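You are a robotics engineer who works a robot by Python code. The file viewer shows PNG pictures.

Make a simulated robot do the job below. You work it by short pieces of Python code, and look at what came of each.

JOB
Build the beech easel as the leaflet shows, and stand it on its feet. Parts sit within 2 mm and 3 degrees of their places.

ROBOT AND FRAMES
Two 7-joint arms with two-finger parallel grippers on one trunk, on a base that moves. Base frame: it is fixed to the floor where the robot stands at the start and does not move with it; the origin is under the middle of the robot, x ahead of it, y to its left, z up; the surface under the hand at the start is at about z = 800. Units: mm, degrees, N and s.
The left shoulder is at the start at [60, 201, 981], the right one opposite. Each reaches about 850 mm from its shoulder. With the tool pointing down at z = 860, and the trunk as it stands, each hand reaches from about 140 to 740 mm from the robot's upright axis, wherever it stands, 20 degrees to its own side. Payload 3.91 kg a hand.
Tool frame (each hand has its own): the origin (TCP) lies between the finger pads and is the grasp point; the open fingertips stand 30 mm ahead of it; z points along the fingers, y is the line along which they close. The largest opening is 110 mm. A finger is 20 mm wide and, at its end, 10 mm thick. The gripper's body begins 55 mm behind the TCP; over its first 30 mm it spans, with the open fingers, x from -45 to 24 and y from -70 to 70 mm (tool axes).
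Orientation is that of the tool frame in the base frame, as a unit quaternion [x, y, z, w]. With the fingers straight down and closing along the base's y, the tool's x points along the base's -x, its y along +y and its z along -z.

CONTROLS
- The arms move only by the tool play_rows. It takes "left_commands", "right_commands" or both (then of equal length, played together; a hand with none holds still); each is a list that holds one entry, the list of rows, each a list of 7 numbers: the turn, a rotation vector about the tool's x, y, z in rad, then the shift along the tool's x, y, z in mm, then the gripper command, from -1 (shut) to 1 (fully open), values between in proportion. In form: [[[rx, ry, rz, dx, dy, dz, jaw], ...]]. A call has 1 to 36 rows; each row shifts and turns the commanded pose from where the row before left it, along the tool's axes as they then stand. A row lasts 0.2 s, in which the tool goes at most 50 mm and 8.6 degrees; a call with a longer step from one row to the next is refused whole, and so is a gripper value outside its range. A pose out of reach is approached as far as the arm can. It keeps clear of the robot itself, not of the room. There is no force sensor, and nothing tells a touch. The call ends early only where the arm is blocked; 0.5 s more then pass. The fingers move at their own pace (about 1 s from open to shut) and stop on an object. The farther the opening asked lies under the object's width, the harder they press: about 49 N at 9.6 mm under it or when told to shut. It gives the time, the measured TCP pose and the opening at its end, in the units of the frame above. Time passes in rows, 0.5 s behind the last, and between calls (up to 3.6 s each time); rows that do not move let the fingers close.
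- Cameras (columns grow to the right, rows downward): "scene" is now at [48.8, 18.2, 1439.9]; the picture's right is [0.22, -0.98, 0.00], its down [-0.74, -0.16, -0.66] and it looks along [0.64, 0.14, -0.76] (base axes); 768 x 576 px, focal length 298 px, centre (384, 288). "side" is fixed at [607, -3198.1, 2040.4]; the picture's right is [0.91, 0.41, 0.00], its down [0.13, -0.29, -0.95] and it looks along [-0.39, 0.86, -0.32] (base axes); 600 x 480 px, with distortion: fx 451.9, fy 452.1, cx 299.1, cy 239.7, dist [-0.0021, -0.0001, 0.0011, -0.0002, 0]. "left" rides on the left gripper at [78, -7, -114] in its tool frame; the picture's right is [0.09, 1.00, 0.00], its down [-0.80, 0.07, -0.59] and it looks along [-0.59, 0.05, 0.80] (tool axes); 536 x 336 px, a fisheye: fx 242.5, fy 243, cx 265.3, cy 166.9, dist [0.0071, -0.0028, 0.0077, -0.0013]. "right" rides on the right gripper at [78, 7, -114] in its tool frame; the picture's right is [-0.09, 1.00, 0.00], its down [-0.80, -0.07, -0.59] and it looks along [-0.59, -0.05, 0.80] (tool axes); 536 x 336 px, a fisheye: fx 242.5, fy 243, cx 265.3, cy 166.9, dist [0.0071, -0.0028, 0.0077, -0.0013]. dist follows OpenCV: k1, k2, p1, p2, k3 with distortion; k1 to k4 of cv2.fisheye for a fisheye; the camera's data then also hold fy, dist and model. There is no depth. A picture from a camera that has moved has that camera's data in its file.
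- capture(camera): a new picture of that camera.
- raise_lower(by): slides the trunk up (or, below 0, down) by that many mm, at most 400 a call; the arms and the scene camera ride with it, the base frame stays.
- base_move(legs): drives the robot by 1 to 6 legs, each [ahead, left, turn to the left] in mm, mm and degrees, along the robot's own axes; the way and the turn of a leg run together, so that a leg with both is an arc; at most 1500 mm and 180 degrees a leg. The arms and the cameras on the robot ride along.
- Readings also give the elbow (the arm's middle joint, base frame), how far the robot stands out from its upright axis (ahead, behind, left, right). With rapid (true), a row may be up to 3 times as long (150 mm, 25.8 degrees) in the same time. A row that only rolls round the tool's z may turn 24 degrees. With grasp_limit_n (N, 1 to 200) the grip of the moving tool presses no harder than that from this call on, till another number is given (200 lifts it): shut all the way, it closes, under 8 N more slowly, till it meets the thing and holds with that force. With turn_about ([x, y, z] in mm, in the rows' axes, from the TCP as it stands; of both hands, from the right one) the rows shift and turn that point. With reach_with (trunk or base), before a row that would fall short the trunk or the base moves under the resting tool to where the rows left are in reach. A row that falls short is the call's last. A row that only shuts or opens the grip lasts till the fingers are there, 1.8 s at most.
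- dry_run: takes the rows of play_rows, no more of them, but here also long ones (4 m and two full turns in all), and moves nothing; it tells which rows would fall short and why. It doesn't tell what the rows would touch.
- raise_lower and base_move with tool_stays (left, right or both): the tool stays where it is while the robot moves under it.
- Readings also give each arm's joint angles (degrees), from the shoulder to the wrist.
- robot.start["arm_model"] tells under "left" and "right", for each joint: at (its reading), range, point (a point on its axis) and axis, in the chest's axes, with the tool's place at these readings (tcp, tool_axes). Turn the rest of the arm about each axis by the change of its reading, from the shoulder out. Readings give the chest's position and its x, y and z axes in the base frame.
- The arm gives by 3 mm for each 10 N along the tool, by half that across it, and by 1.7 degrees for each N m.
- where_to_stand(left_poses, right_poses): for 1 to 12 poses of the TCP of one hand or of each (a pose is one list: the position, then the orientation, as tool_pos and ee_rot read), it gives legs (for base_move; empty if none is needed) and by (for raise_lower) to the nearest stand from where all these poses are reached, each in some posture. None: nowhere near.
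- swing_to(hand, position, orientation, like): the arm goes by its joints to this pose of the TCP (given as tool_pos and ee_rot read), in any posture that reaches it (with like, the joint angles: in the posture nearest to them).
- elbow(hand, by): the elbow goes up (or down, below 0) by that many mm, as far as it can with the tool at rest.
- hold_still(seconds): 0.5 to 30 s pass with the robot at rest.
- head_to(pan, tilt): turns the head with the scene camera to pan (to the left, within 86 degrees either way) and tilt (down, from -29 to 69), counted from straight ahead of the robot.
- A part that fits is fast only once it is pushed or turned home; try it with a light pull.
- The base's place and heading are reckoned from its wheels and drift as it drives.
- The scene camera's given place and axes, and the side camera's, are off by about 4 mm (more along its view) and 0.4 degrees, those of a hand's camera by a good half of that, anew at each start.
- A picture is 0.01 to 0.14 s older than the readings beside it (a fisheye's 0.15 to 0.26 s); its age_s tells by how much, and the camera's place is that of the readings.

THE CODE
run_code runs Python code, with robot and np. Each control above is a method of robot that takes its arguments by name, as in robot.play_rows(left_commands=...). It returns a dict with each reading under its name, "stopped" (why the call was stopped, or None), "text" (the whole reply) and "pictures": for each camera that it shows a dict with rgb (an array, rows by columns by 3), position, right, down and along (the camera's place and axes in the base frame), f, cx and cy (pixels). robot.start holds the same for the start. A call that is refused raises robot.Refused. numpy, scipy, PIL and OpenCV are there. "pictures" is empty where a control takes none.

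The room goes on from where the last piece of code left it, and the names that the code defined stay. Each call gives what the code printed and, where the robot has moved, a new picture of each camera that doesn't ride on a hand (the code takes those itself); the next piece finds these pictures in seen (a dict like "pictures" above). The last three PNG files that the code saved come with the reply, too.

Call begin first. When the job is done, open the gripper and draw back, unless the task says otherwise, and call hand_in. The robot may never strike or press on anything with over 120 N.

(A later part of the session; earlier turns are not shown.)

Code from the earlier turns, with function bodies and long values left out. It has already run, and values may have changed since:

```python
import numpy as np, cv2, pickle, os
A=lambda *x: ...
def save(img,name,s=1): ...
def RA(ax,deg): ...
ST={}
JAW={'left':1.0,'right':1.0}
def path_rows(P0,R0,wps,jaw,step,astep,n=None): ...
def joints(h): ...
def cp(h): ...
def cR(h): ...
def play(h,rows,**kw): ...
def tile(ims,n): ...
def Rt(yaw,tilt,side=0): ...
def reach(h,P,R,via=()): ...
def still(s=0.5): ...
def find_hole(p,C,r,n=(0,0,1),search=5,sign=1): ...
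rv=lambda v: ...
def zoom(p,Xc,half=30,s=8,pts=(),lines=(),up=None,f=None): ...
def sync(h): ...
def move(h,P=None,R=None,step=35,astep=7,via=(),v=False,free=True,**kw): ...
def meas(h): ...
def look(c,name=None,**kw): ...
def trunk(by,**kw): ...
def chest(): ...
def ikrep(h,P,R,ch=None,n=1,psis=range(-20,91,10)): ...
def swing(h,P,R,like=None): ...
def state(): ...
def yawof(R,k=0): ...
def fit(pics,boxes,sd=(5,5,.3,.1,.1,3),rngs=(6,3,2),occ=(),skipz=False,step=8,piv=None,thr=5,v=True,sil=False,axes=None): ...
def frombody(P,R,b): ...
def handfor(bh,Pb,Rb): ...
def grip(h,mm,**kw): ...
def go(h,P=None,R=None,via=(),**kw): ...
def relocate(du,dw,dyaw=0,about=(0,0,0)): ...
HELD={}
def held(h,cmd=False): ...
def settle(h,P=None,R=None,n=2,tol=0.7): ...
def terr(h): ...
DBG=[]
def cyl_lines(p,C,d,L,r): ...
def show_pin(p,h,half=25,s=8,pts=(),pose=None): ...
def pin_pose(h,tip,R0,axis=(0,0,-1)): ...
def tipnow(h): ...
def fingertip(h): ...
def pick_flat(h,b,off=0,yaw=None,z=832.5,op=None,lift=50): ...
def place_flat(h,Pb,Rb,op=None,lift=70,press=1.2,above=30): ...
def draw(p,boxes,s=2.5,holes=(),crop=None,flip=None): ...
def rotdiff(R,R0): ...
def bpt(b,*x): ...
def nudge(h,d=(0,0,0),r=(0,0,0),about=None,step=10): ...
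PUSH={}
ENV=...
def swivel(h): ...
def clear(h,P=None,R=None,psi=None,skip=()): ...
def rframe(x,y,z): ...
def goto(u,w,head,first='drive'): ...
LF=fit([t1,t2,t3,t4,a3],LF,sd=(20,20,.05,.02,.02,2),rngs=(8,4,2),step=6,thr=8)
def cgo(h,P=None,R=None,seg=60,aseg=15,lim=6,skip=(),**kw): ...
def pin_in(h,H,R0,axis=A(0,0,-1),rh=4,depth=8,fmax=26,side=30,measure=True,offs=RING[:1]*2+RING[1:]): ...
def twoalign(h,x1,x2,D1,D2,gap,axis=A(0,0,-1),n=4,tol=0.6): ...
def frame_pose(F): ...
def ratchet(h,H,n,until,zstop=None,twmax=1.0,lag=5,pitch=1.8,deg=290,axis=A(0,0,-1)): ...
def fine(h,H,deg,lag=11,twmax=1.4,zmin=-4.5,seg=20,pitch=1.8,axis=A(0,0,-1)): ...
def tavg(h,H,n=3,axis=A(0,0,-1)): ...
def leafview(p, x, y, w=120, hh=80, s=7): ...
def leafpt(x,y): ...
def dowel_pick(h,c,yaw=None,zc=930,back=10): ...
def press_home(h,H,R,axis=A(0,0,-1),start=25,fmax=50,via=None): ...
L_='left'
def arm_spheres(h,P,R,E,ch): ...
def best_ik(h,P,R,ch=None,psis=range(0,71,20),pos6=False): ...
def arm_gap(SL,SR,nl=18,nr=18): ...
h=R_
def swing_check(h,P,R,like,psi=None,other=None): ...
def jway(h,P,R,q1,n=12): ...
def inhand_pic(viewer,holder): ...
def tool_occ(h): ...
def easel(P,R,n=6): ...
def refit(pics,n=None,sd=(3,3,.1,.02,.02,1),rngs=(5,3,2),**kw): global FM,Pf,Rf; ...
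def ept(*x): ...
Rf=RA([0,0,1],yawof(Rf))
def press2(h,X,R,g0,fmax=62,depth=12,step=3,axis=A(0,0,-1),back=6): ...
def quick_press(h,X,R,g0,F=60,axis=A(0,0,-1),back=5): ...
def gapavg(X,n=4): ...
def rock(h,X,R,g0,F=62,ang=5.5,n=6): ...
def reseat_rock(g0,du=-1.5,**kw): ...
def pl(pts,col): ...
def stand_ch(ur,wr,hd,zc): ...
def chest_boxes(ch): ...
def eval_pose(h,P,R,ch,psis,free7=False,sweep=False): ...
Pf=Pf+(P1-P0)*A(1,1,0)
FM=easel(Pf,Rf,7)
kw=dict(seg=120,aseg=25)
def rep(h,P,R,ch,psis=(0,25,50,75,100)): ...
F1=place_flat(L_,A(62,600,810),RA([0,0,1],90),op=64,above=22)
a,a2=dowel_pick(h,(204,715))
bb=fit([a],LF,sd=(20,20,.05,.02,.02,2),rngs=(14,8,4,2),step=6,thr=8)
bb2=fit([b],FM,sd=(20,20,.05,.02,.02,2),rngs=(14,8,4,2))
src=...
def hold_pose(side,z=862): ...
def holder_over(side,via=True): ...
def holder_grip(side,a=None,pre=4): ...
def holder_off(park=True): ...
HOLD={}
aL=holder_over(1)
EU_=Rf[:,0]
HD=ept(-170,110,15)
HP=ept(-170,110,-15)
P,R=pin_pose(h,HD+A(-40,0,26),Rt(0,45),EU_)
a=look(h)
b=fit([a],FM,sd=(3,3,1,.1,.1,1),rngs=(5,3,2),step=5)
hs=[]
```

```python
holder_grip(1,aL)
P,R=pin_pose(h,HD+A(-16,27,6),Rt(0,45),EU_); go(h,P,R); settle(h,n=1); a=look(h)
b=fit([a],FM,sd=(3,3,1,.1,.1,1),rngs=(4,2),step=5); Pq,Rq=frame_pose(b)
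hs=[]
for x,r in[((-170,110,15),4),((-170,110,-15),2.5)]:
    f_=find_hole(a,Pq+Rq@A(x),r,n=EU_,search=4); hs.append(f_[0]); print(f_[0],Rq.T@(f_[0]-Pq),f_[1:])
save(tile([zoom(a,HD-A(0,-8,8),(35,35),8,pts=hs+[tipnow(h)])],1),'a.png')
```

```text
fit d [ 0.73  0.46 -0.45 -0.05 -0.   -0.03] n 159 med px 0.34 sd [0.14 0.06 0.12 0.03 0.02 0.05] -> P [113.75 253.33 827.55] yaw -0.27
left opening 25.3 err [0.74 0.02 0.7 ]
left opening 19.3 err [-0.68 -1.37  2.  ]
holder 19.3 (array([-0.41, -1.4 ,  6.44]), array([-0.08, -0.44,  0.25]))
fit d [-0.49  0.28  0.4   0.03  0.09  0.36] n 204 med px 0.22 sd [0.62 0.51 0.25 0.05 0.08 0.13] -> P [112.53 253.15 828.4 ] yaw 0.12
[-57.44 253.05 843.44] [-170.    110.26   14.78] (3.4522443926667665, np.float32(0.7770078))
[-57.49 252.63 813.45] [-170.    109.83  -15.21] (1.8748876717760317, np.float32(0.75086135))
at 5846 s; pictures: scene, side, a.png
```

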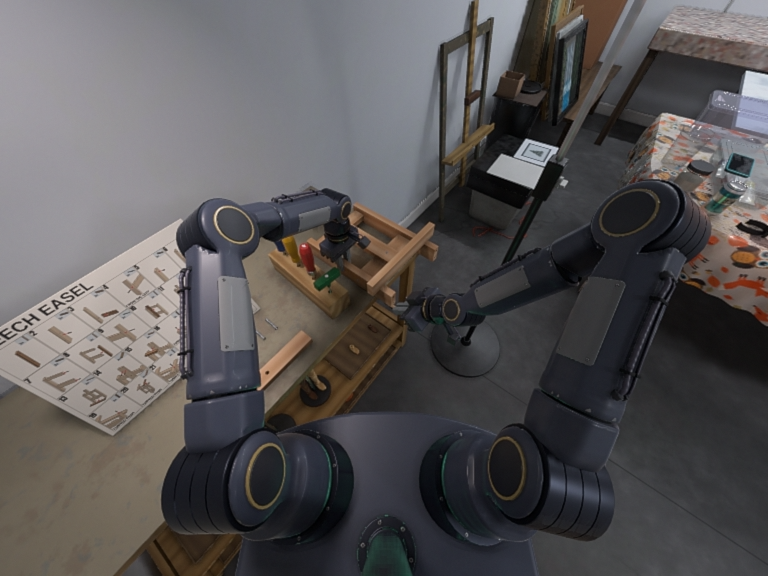

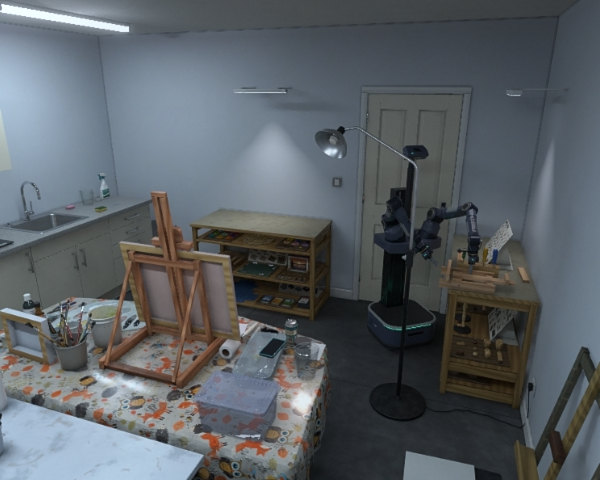

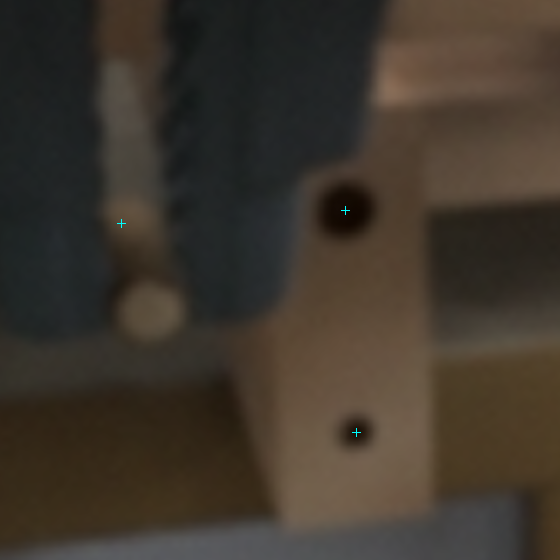

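```python
EU_=A(1,0,0); HD=A(-57.3,253.0,843.3)
def lpos(n=2): return np.mean([meas(L_)[0] if i==0 else (still(),meas(L_)[0])[1] for i in range(n)],0)
L0=lpos()
P,R=pin_pose(h,HD-EU_*12,Rt(0,45),EU_); go(h,P,R,step=15); settle(h,n=1); go(h,P+EU_*8,R,step=4)
pin_in(h,HD,Rt(0,45),axis=EU_,depth=9.5,fmax=24,measure=False); print('holder moved',lpos()-L0, 'tip',tipnow(h)-HD)
```

```text
push 1.6:0N 0.3:0N -1.0:0N -2.3:0N -4.5:0N | lat [ 0.    1.29 -0.2 ] rot [-0.    0.02  0.09]
push -6.3:1N -6.4:9N -8.4:9N -8.5:17N -9.9:19N | lat [ 0.   -0.24  0.65] rot [ 0.02 -0.06 -0.16]
holder moved [ 1.06  0.31 -0.6 ] tip [9.95 0.33 0.66]
at 5869 s; pictures: scene, side, pin.png
```

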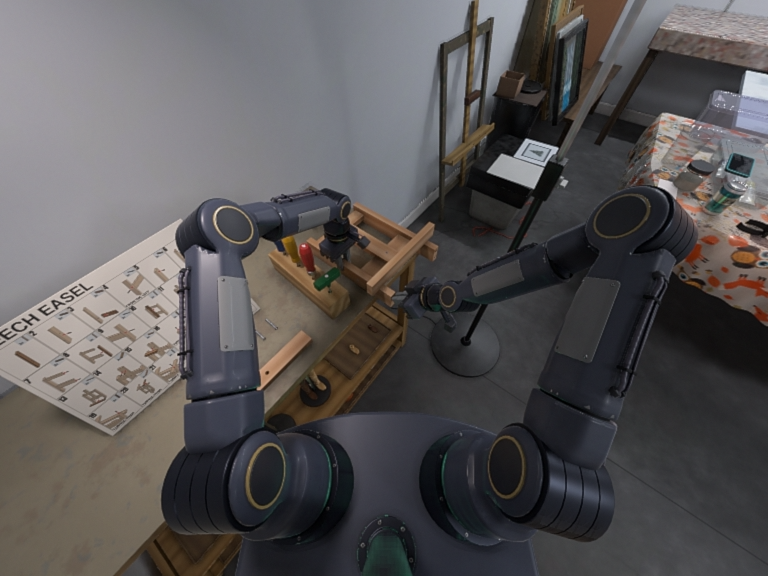

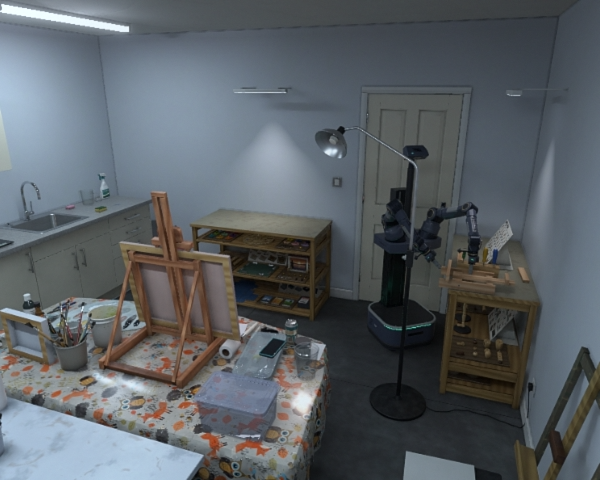

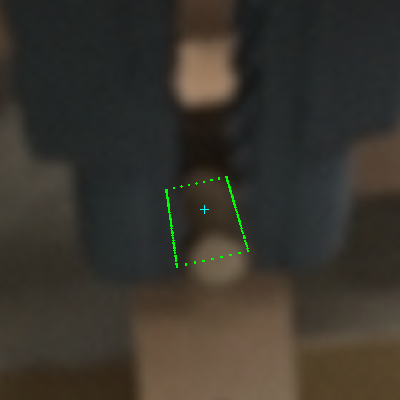

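```python
src=r'''
def lpt():
    P,R=meas('left'); return P+R[:,2]*18
def hpush(h,X,gap0,fmax,step=3,nmax=25,stop=None,l0=None):
    """push along +u on the held easel; logs gap (less the holder's give) and force"""
    dirn=A(1,0,0); P0,R0=cp(h),cR(h); Pm0,Rm0=meas(h); xt=Rm0.T@(A(X)-Pm0); arm=R0@xt; l0=lpt() if l0 is None else l0
    Ct=R0@np.diag([.15,.15,.3])@R0.T
    def defl(F):
        th=1.7*np.cross(arm,F*dirn)/1000; dT=Ct@(F*dirn); return dT,th,(dT+np.cross(np.radians(th),arm))@dirn
    c=defl(1.)[2]; s=0; F=0; log=[]
    for i in range(nmax):
        s+=step; Fn=max(0,F+(step/c*0.4 if F>6 else 0)); dT,th,ax=defl(Fn)
        r=play(h,path_rows(cp(h),cR(h),[(P0+dirn*(s-ax)+dT,rv(th)@R0)],JAW[h],20,4)); still()
        Pm,Rm=meas(h); D=Pm+Rm@xt-A(X); got=D@dirn; dl=(lpt()-l0)@dirn; F=max(0,(s-got)/c); g=gap0-got+dl
        log.append('%.1f:%dN(%.1f)'%(g,F,dl))
        if r['stopped'] or F>fmax or (stop is not None and g<stop): break
    print('hpush',' '.join(log),'| lat',D[1:],'rot',rotdiff(Rm,Rm0))
    PUSH.update(P0=P0,R0=R0,dirn=dirn,got=got,F=F,dl=dl); return g,F
def hrelax(h,back=0):
    play(h,path_rows(cp(h),cR(h),[(PUSH['P0']+PUSH['dirn']*(PUSH['got']-0.55*max(PUSH['dl'],0)-back),PUSH['R0'])],JAW[h],5,4)); still()
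'''
open('h38.py','w').write(src); exec(compile(src,'h38.py','exec'))
grip(h,24); move(h,cp(h)+A(-35,0,12),free=False,step=15); grip(h,0)
RH_=Rt(0,90); HD=HD+A(0.8,0.2,0); P=HD-EU_*(30+28)
cgo(h,P-EU_*15,RH_); go(h,P,RH_,step=8); settle(h,n=1); print(joints(h),ST['right_elbow'])
t=fingertip(h); g,F=hpush(h,t,(HD-t)[0],60); hrelax(h,12)
```

```text
right opening 24.2 err [0.57 1.26 0.46]
right opening 0.0 err [ 1.28  0.43 -1.44]
[ 58.7  88.   38.3 110.8 -92.4 -34.  -25.9] [-578.94  178.22  998.2 ]
STOPPED stopped in row 1 (right hand): the arm was blocked; the commanded pose is now the measured one ['stopped in row 1 (right hand): the arm was blocked; the commanded pose is now the measured one']
hpush 23.9:0N(-0.0) 22.2:2N(-0.0) 22.1:11N(0.0) 22.0:16N(1.5) 20.0:18N(1.8) 19.2:21N(3.2) 17.8:22N(4.5) 17.5:26N(5.9) 16.3:28N(7.2) 15.7:33N(8.0) 14.0:35N(8.8) 12.8:40N(9.2) 12.6:40N(12.1) 10.2:40N(12.5) 10.0:43N(14.5) 9.0:42N(16.6) 7.2:47N(16.3) 8.8:55N(18.6) 8.2:58N(20.0) 7.8:58N(22.8) 5.2:58N(23.1) | lat [-0.56  1.63] rot [ 0.1  -0.3  -0.05]
at 5902 s; pictures: scene, side
```

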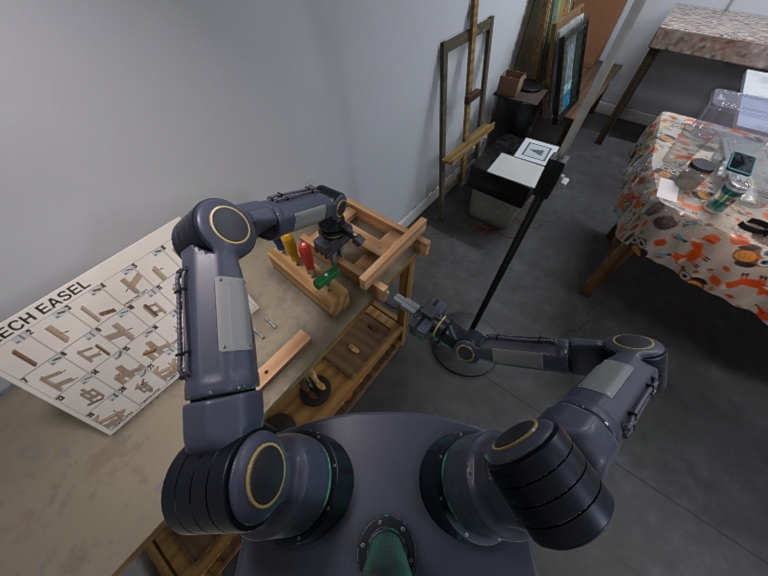

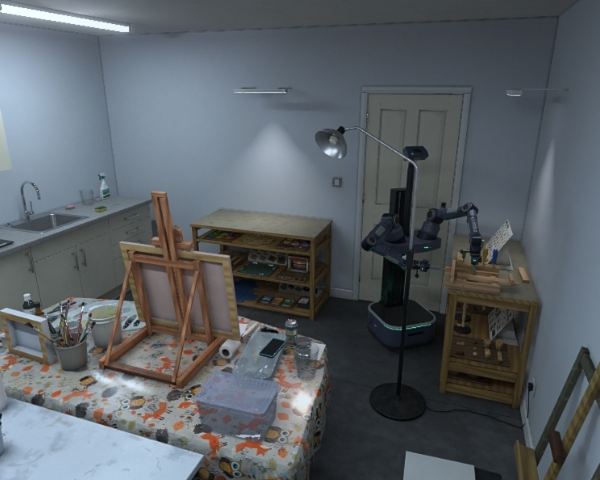

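```python
print(terr(L_),lpt()-(L0+A(0,0,-18)),ST['left_opening'],joints(L_)); sync(h)
grip(h,70); go(h,A(-125,225,880),Rt(28,62)); settle(h,n=1); a=look(h); aL=look(L_,free=False)
Pf0=Pf.copy(); Pf=Pf+A(12,0,0); refit([a],7,sd=(10,4,.1,.02,.02,2),rngs=(12,6,3,2),step=5)
HD=ept(-170,110,15)
save(tile([zoom(a,HD,(35,30),9,pts=[HD,HD-EU_*12],lines=cyl_lines(a,HD-EU_*6,EU_,12,4),up=(0,0,1))],1),'a.png'); save(tile([draw(a,FM,2),draw(aL,FM,2)],1),'b.png')
```

```text
(array([21.92,  3.18,  4.92]), array([-0.23, -3.46,  0.8 ])) [23.41  4.51 -1.49] 19.2 [  3.2  66.5  18.2  59.9 -45.4  62.6  80.6]
right opening 70.2 err [-0.69 -0.71  0.26]
fit d [13.11  3.79  0.3   0.01  0.    1.47] n 228 med px 0.30 sd [0.35 0.25 0.07 0.02 0.02 0.13] -> P [138.12 256.66 828.3 ] yaw 1.23
easel [140.48 146.68 828.  ] yaw 1.23
at 5908 s; pictures: scene, side, a.png, b.png
```

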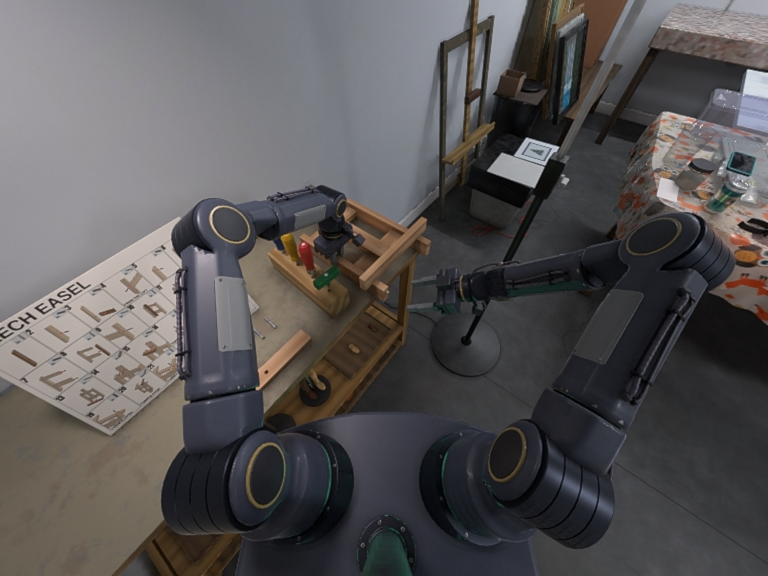

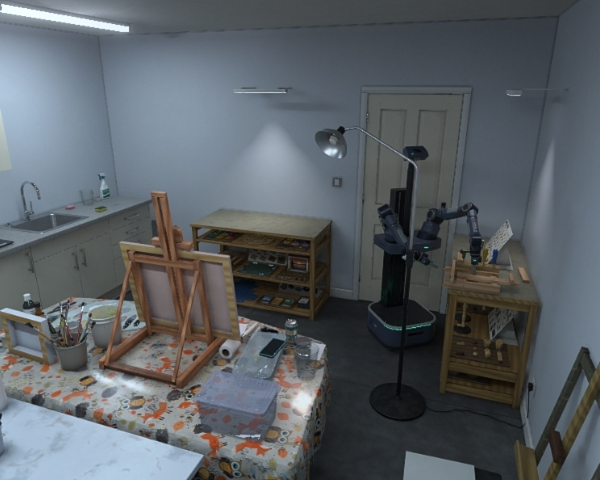

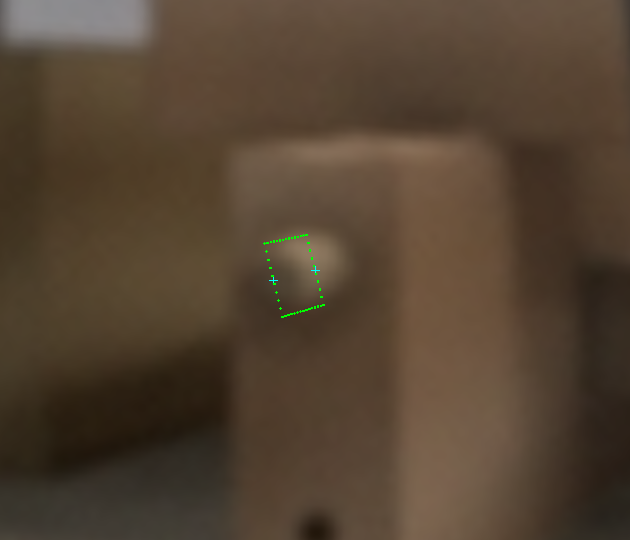

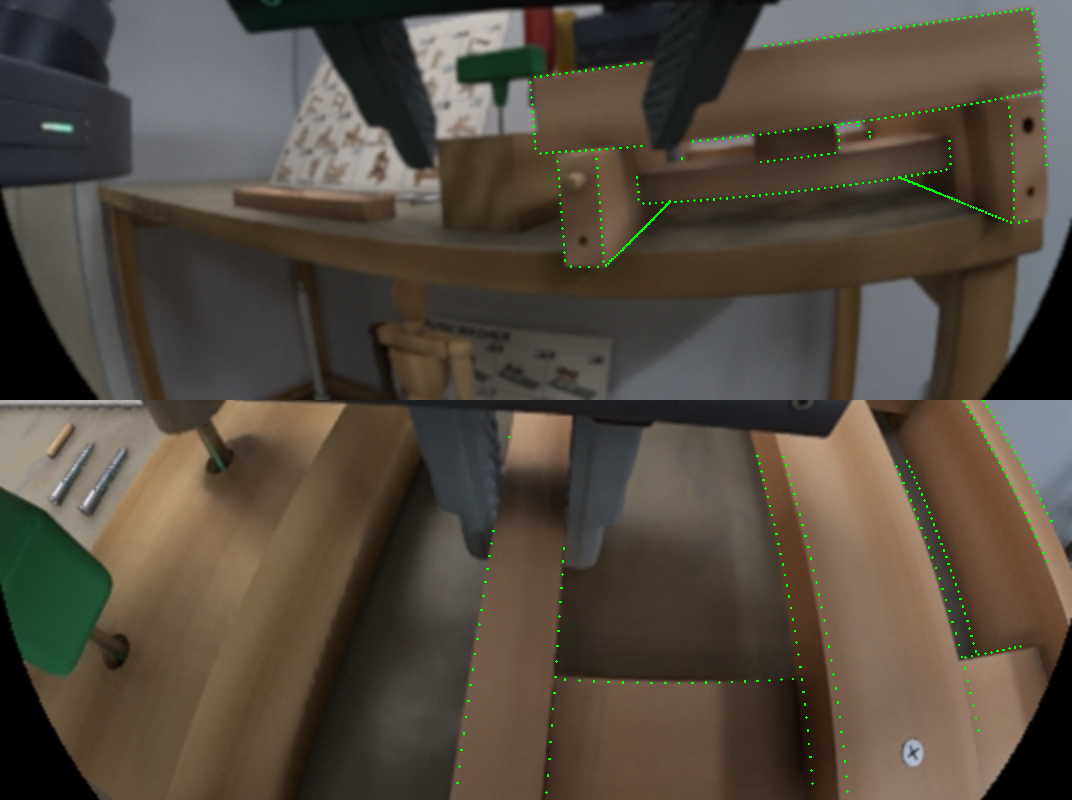

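```python
sync(L_)
P,R=A(-85,215,905),Rt(75,32); print(ikrep(h,P,R),clear(h,P,R))
cgo(h,P,R,**kw); a=look(h)
save(tile([zoom(a,HD,(35,30),10,pts=[HD,HD-EU_*12],lines=cyl_lines(a,HD-EU_*6,EU_,12,4),up=(0,0,1)),zoom(a,HD,(35,30),10,up=(0,0,1))],2),'a.png')
```

```text
r m49 psi30 [   2   58   12   74   -2   66 -116] el[-350  216 1251] [(32, 'stileA', 42), (42, 'ledge', 42), (93, 'lrail', 42)]
at 5912 s; pictures: scene, side, a.png
```

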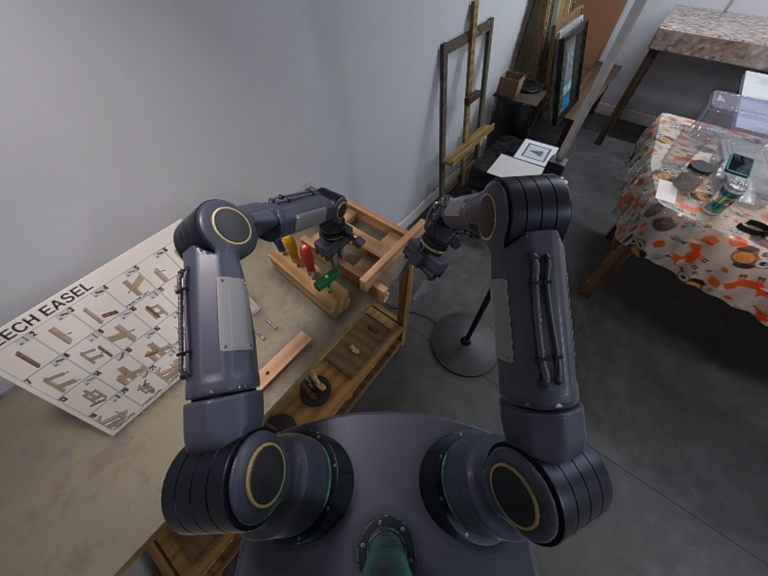

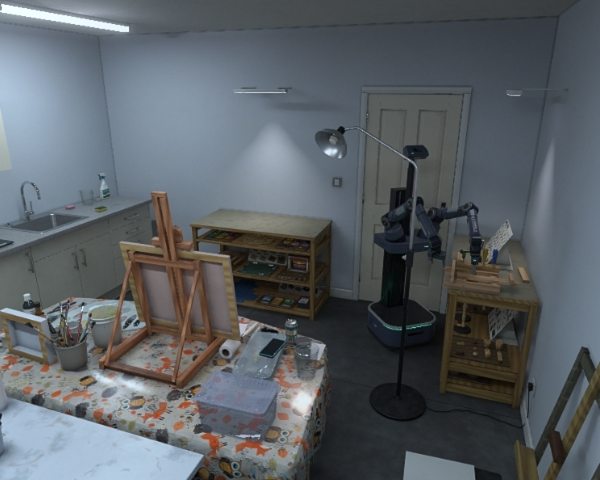

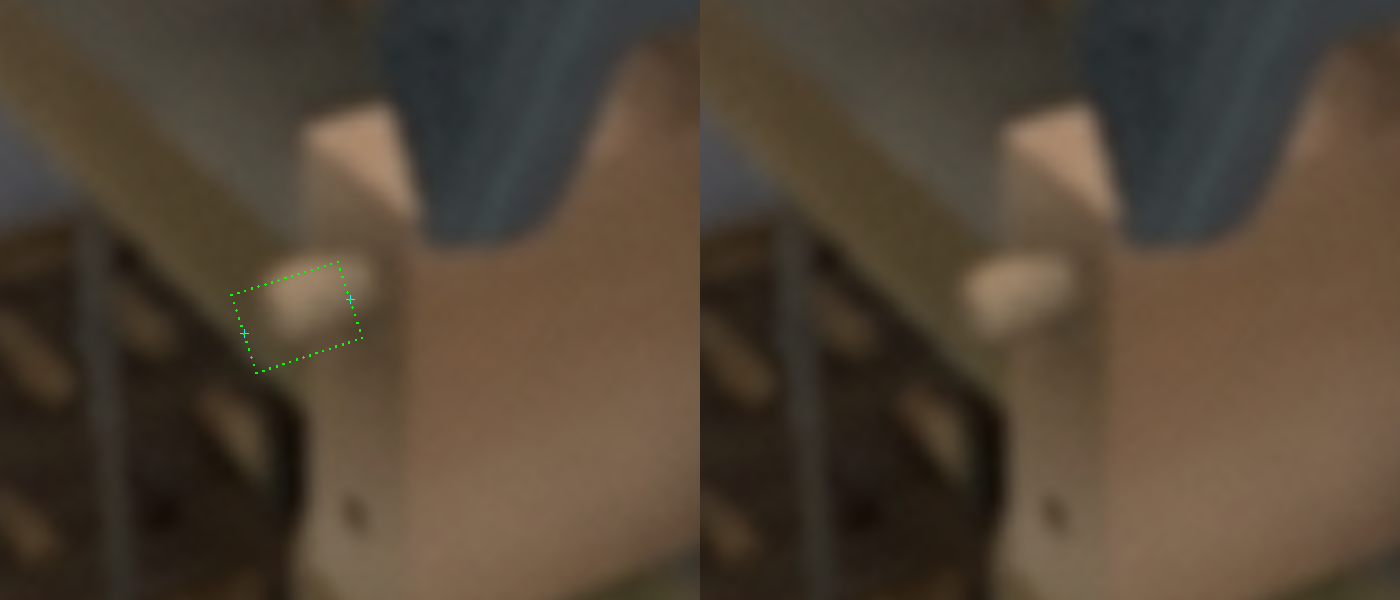

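```python
refit([a],7,sd=(2,2,.1,.02,.02,.6),step=5)
HOLD['R']=cR(L_); HOLD['P']=cp(L_); holder_off()
PARK=(A(60,880,1070),Rt(10,10)); cgo(L_,*PARK,**kw); print(joints(L_),ST['left_elbow'])
cgo(h,A(-130,260,1060),Rt(20,10),**kw); cgo(h,A(-20,500,1070),Rt(-40,0),**kw); grip(h,66); cgo(h,A(55,585,920),Rt(-90,0),**kw); settle(h,n=1); a=look(h); print(joints(h),ST['right_elbow'])
F1=fit([a],F1,sd=(4,4,.1,.05,.05,2),skipz=True,step=5); r=find_hole(a,bpt(F1,15,0,10),5,search=6); print('bore',F1[1].T@(r[0]-F1[0]),r[1:])
save(draw(a,[F1],2,holes=[r[0]]),'a.png')
```

```text
fit d [ 2.36  0.36  0.21 -0.02  0.   -0.51] n 268 med px 0.28 sd [0.17 0.14 0.09 0.02 0.02 0.04] -> P [140.49 257.02 828.21] yaw 0.71
easel [141.86 147.03 828.  ] yaw 0.71
left opening 44.2 err [ 2.3  -0.69 -1.42]
nearest (13, 'tools', 34, [154.0, 255.0, 922.0])
[ 32.3 -36.7 -30.3 127.5 -31.1  59.    9. ] [-268.57  866.33 1384.4 ]
Traceback (most recent call last):
  File "code307", line 4, in <module>
    cgo(h,A(-130,260,1060),Rt(20,10),**kw); cgo(h,A(-20,500,1070),Rt(-40,0),**kw); grip(h,66); cgo(h,A(55,585,920),Rt(-90,0),**kw); settle(h,n=1); a=look(h); print(joints(h),ST['right_elbow'])
                                            ~~~^^^^^^^^^^^^^^^^^^^^^^^^^^^^^^^^^^
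  File "code137", line 8, in cgo
    if not ok: raise RuntimeError('not in reach: '+t)
               ^^^^^^^^^^^^^^^^^^^^^^^^^^^^^^^^^^^^^^
RuntimeError: not in reach: right hand would fall short: row 5 (row 5: the arm would meet the robot's body; short by 42.0 mm and 10.0 degrees; another posture of the arm reaches the last pose; with reach_with the robot looks for a place from which the rows are in reach)
at 5928 s; pictures: scene, side
```

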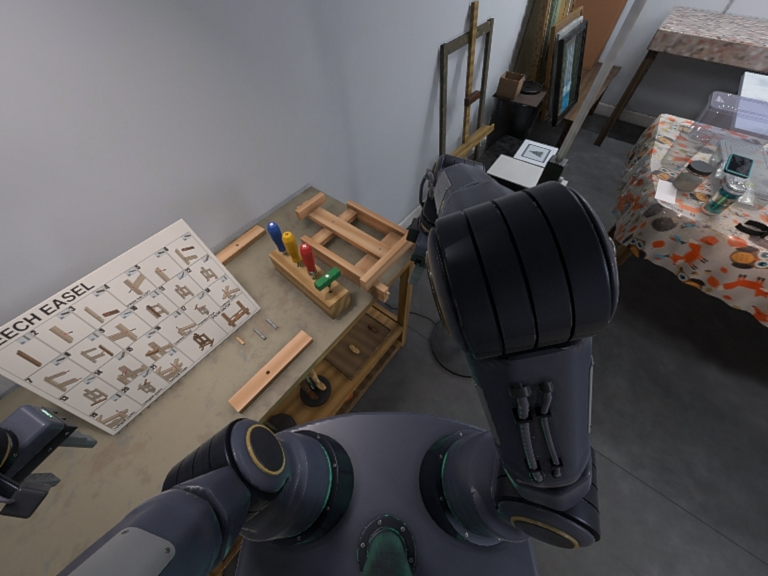

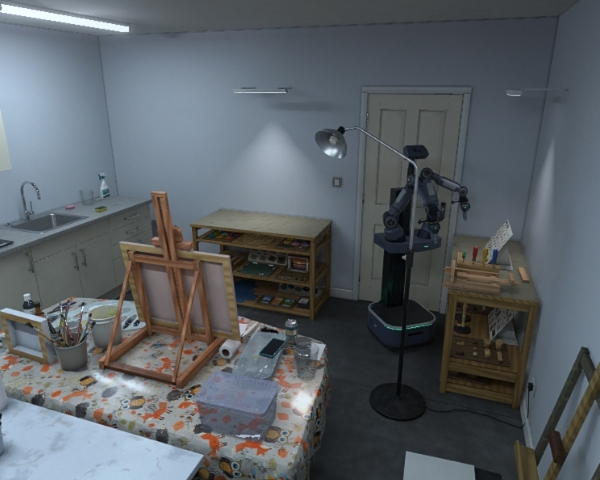

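```python
state(); print(swivel(h),swivel(L_))
P,R=A(-60,400,1080),Rt(-25,0); rep(h,P,R,chest(),(0,25,40))
q1=swing_check(h,P,R,[-30,45,15,95,-30,55,50],psi=35)
swing(h,P,R,q1); print(swivel(h))
```

```text
left [  59.58  879.37 1070.7 ] z [ 0.17  0.03 -0.98] x [-0.97 -0.17 -0.18] op 44.2 q [ 32.3 -36.6 -30.2 127.6 -31.1  58.8   9.1] el [-269.86  865.24 1388.  ]
right [-129.01  259.8  1060.7 ] z [ 0.17  0.06 -0.98] x [-0.92 -0.34 -0.17] op 70.2 q [ -66.    44.9  -68.3   98.6 -145.7  -63.1   97.4] el [-316.65  485.62 1394.1 ]
robot [-349.59  655.88  -51.71] chest z 1093.5999999999995 t 5927.7
-22.44258145310544 35.612218988158986
     0 m48 [-61  39 -25  90   0  67  13] [-342.  460. 1405.]
     25 m44 [-34  37  15  90 -24  71  32] | m8 [ -34   37   15   90  156  -71 -148] [-353.  363. 1385.]
     40 m38 [-20  42  37  90 -37  77  42] | m21 [ -20   42   37   90  143  -77 -138] [-351.  312. 1356.]
q [ -66.   45.  -68.   99. -146.  -63.   97.] -> [-24.  40.  30.  90. -33.  75.  39.] m40 arm (79, 'tools', 46, np.float64(0.75)) other 222 load (999,) load-other 999 self 999 tcp [-130.  249. 1054.] [  76.  400. 1088.]
right swung [ -59.89  401.5  1080.  ] err [ 0.11  1.5  -0.  ] joints [-24.4  39.8  29.9  89.7 -32.4  74.4  38.5] None
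34.28887308631015
at 5932 s; pictures: scene, side
```

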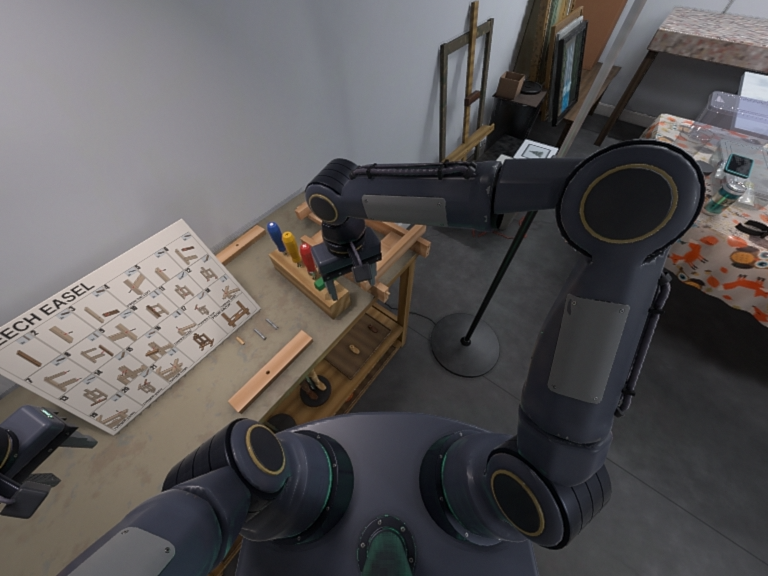

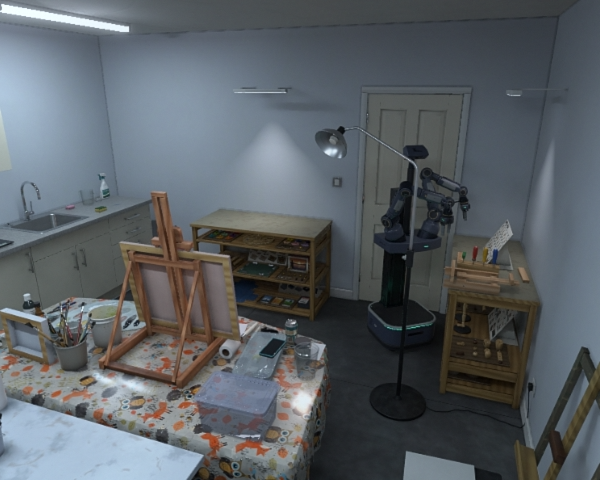

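```python
grip(h,66); cgo(h,A(40,540,1030),Rt(-70,0),**kw); cgo(h,A(62,590,920),Rt(-90,0),**kw); settle(h,n=1); a=look(h); print(joints(h),ST['right_elbow'])
F1=fit([a],F1,sd=(4,4,.1,.05,.05,2),skipz=True,step=5); r=find_hole(a,bpt(F1,15,0,10),5,search=6); print('bore',F1[1].T@(r[0]-F1[0]),r[1:])
save(draw(a,[F1],2,holes=[r[0]]),'a.png')
```

```text
right opening 66.1 err [ 1.03 -1.23 -0.86]
[-54.4  73.2  13.3  66.8 -25.8  61.4 115.3] [-185.63  471.99 1276.2 ]
fit d [-0.56  0.03  0.01  0.    0.    0.35] n 76 med px 0.07 sd [0.06 4.   0.1  0.05 0.05 0.06] -> P [ 61.91 597.7  810.01] yaw 90.30
bore [14.15 -0.03 10.  ] (4.802391824988805, np.float32(0.7631854))
at 5940 s; pictures: scene, side, a.png
```

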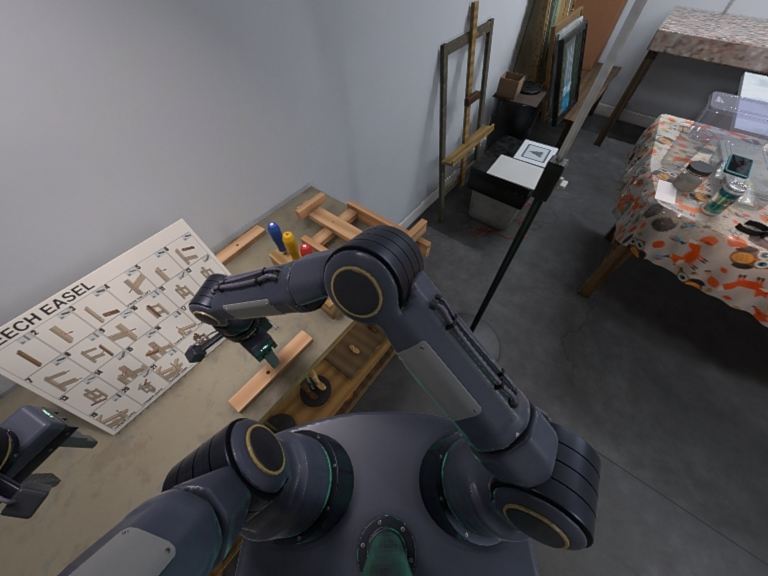

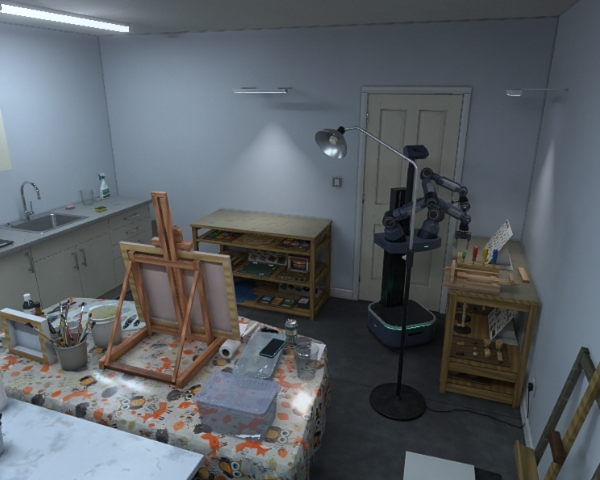

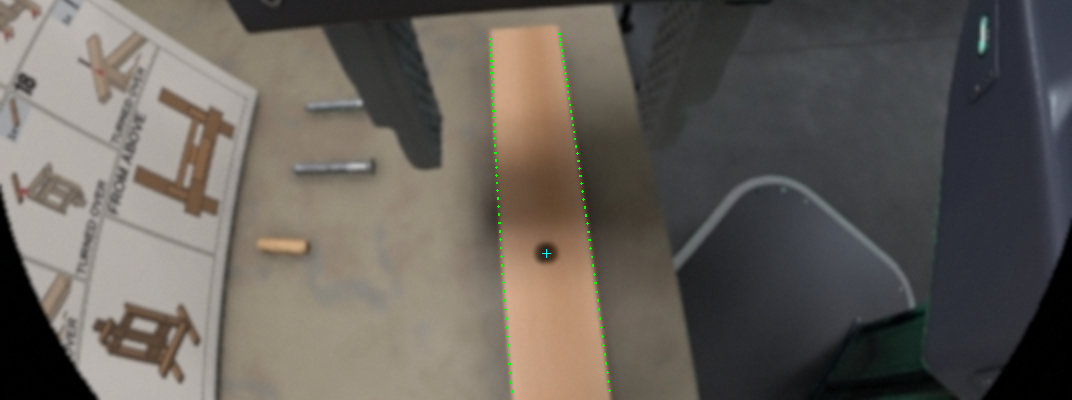

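```python
F1[0]=bpt(F1,-0.85,0,0); del ENV['foot1']
pick_flat(h,F1,off=-15,yaw=-90,lift=70); print(ST['right_opening'],HELD[h][1].round(3))
a=look(h); B=frombody(a['P'],a['R'],HELD[h]); r=find_hole(a,bpt(B,15,0,10),5,n=B[1][:,2],search=4); print('bore',B[1].T@(r[0]-B[0]),r[1:]); save(draw(a,[B],2,holes=[r[0]]),'a.png')
cgo(h,A(50,560,1060),Rt(-80,0),**kw); cgo(h,A(-60,330,1090),Rt(-30,0),**kw); cgo(h,A(-140,250,1050),Rt(0,10),**kw); print(joints(h),swivel(h))
Pw=ept(-170,110,15)-Rf[:,0]*(32+60); Rw=Rt(yawof(Rf),90)
q1=swing_check(h,Pw+A(-20,0,60),Rt(0,75),[25,70,5,110,-60,-55,-20],psi=35)
```

```text
right opening 39.9 err [-0.39  0.71 -0.2 ]
in hand [13.98  0.   21.68] y was -0.15
39.9 [[ 1. -0.  0.]
 [-0. -1. -0.]
 [ 0.  0. -1.]]
bore [15.05  0.31 10.  ] (4.973289127799859, np.float32(0.8590442))
[  5.4  28.2  33.6 102.  -34.7  58.4  -8. ] 36.68223019609751
q [  5.  28.  34. 102. -35.  58.  -8.] -> [ 32.  56.  15. 125. -65. -48. -20.] m27 arm (67, 'stileA', 46, np.float64(0.67)) other 271 load (61, 'ledge', np.float64(0.54)) load-other 403 self 168 tcp [-141.  208.  894.] [-114.  254. 1051.]
at 5956 s; pictures: scene, side, a.png
```

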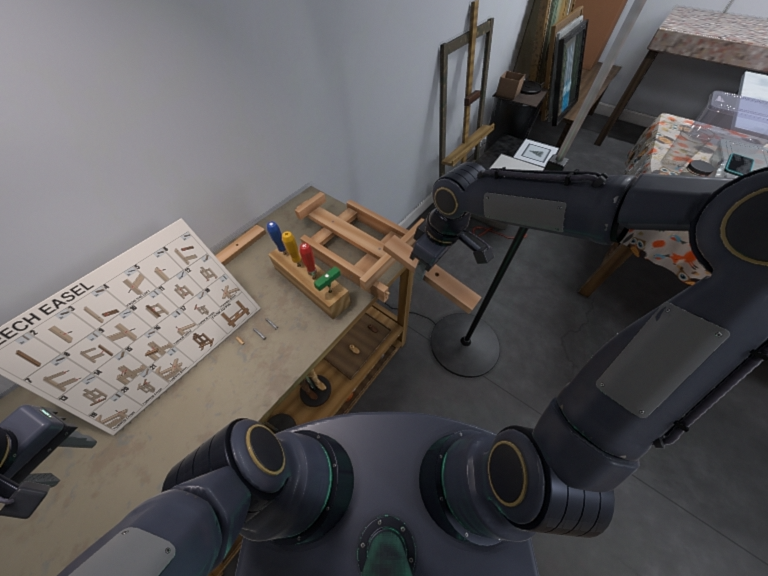

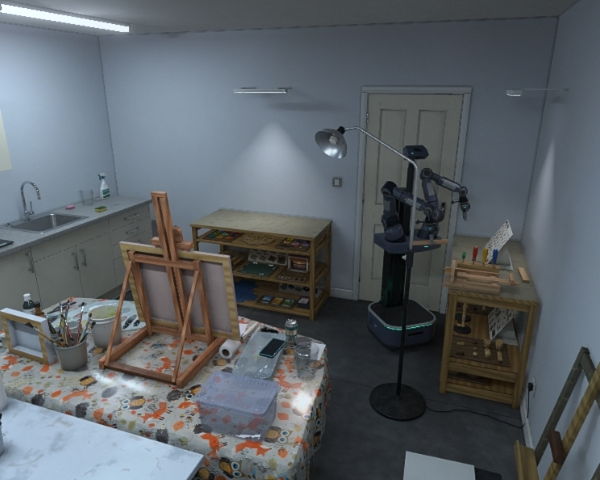

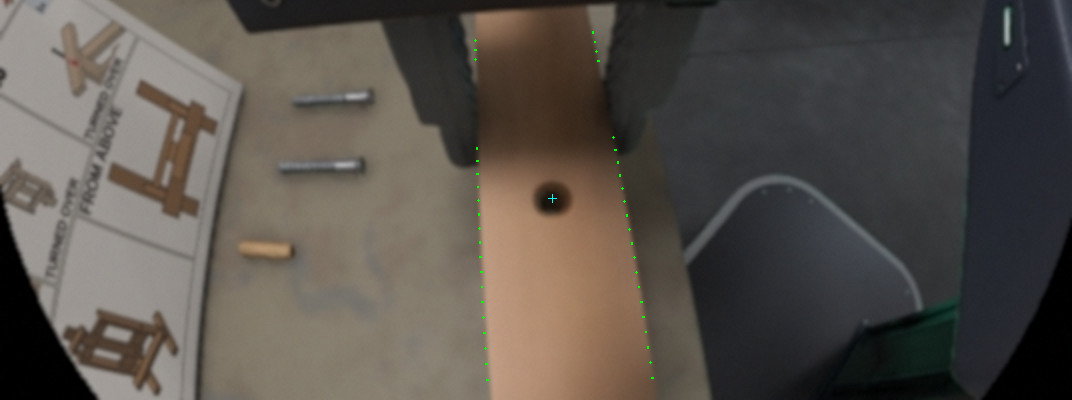

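```python
W=jway(h,Pw+A(-20,0,60),Rt(0,75),q1,7); ok=reach(h,*W[-1],via=W[:-1]); print(ok); assert ok[0]
for P,R in W: move(h,P,R,astep=7)
print(joints(h))
cgo(L_,A(70,560,1085),Rt(0,5),**kw); aL=holder_over(1); holder_grip(1,aL); print(joints(L_))
cgo(h,Pw+A(25,-62,20),Rw); settle(h,n=1); a=look(h)
Hh=frombody(a['P'],a['R'],HELD[h])
b=fit([a],FM,sd=(2,3,1,.1,.1,1),rngs=(4,2),step=4,occ=[Hh]); Pq,Rq=frame_pose(b)
f_=find_hole(a,Pq+Rq@A(-170,110,-15),2.5,n=Rq[:,0],search=4); print(f_[0],Rq.T@(f_[0]-Pq),f_[1:])
HD=Pq+Rq@A(-170,110,15); print(HD,ept(-170,110,15))
save(tile([draw(a,b,2,holes=[f_[0]]),zoom(a,HD-A(0,0,10),(35,33),6,pts=[f_[0],HD-Rq[:,0]*11],up=(0,0,1))],2),'a.png')
```

```text
(True, 'every row is in reach')
right cmd [-125.85  227.13 1004.64] err [ 1.72  0.04 -3.24] [-0.13 -0.14 -0.17] open 39.9
right cmd [-141.49  253.75  903.  ] err [-1.16  0.17  3.3 ] [ 0.03 -0.28 -0.15] open 39.9
[ 40.1  58.   24.  125.3 -66.  -41.4 -24.5]
nearest (10, 'tools', 34, [160.0, 257.0, 912.0])
fit d [-0.97 -0.56 -0.18 -0.06 -0.   -0.35] n 162 med px 0.33 sd [0.14 0.06 0.11 0.03 0.02 0.05] -> P [139.52 256.45 827.82] yaw 0.37
left opening 25.6 err [ 0.31 -0.49 -0.6 ]
left opening 19.3 err [ 0.81 -0.53 -0.4 ]
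holder 19.3 (array([ 0.37, -0.89,  3.24]), array([-0.15,  0.01, -0.01]))
[  5.3  68.8  20.   56.2 -43.5  64.7  76.9]
fit d [-0.68 -1.29 -0.25  0.01  0.36 -0.06] n 289 med px 0.29 sd [0.22 0.13 0.17 0.03 0.08 0.07] -> P [139.81 255.73 827.75] yaw 0.65
[-30.27 253.56 813.31] [-170.    109.77  -15.5 ] (1.9749721026081597, np.float32(0.84784746))
[-30.08 253.78 843.81] [-29.5 254.9 843. ]
at 5985 s; pictures: scene, side
```

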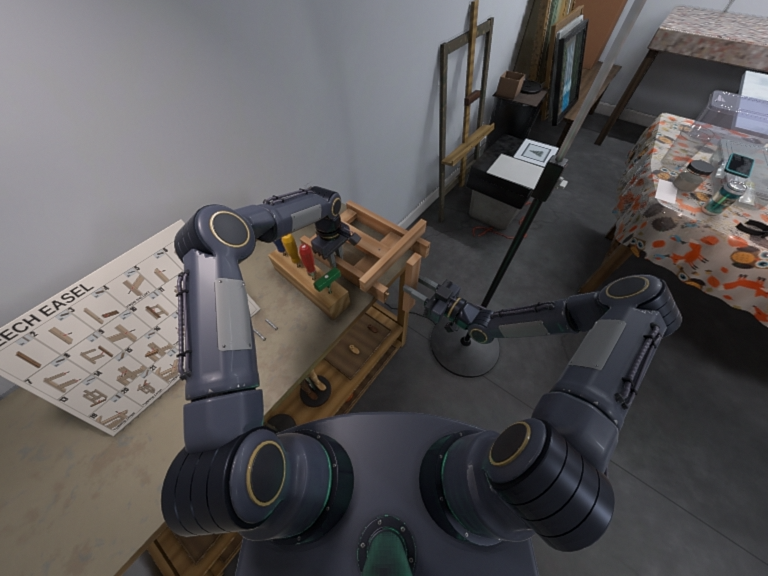

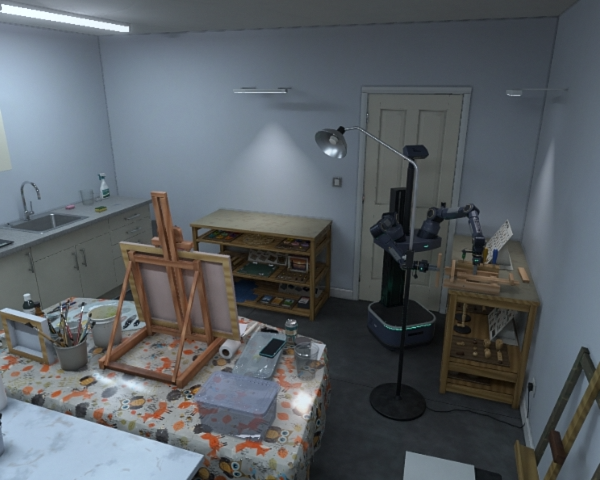

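View /workdir/runs/start0/a.png

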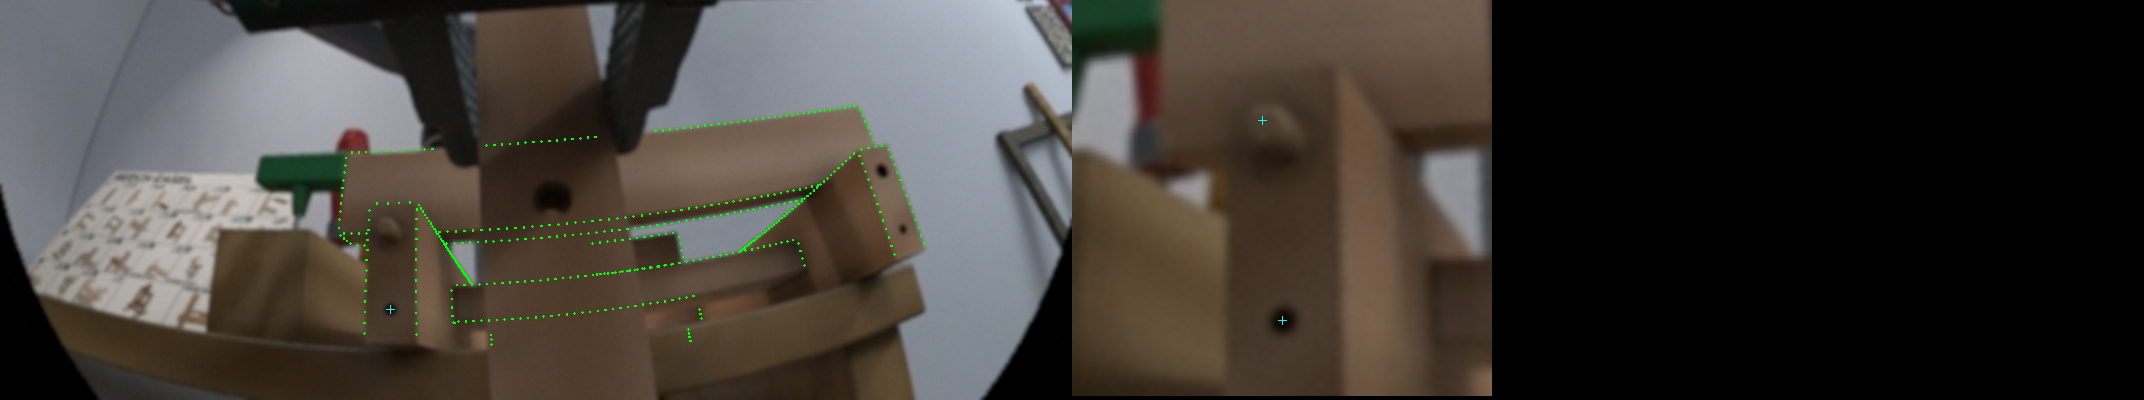

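```python
EU_=RA([0,0,1],0.55)@A(1,0,0); HD=A(-30.2,253.6,843.4); DE=HD-EU_*11.2
Rb=np.stack([A(0,0,-1),np.cross(-EU_,A(0,0,-1)),-EU_],1)
def foot_pose(gap): return handfor(HELD[h],DE-EU_*gap-Rb@A(-15,0,-10),Rb)
P,R=foot_pose(22); print(P,R.round(2)); go(h,P,R,step=20); go(h,*foot_pose(4),step=6); settle(h,n=1)
x1=(-15,0,-10); x2=(85,0,-10)
twoalign(h,x1,x2,DE,DE-A(0,0,100),2.5,axis=EU_,n=3)
X=bpt(held(h),*x1); l0=lpt(); g,F=hpush(h,X,(HD-X)@EU_,15,step=1.5,stop=6,l0=l0)
```

```text
[-95.06 252.98 842.41] [[-0.   -0.01  1.  ]
 [-0.    1.    0.01]
 [-1.    0.   -0.  ]]
  e [-1.75  0.19 -0.14] [-1.86  0.22 -0.14]
  e [ 1.07 -0.84 -0.97] [ 0.97 -0.87 -0.97]
  e [-0.06 -0.31 -0.21] [-0.15 -0.39 -0.21]
hpush 12.6:1N(0.0) 10.9:0N(0.0) 9.5:0N(0.0) 8.7:3N(0.0) 8.3:6N(0.0) 6.8:6N(0.0) 5.8:8N(0.1) | lat [1.38 0.05] rot [ 0.04 -0.06  0.07]
at 6000 s; pictures: scene, side
```

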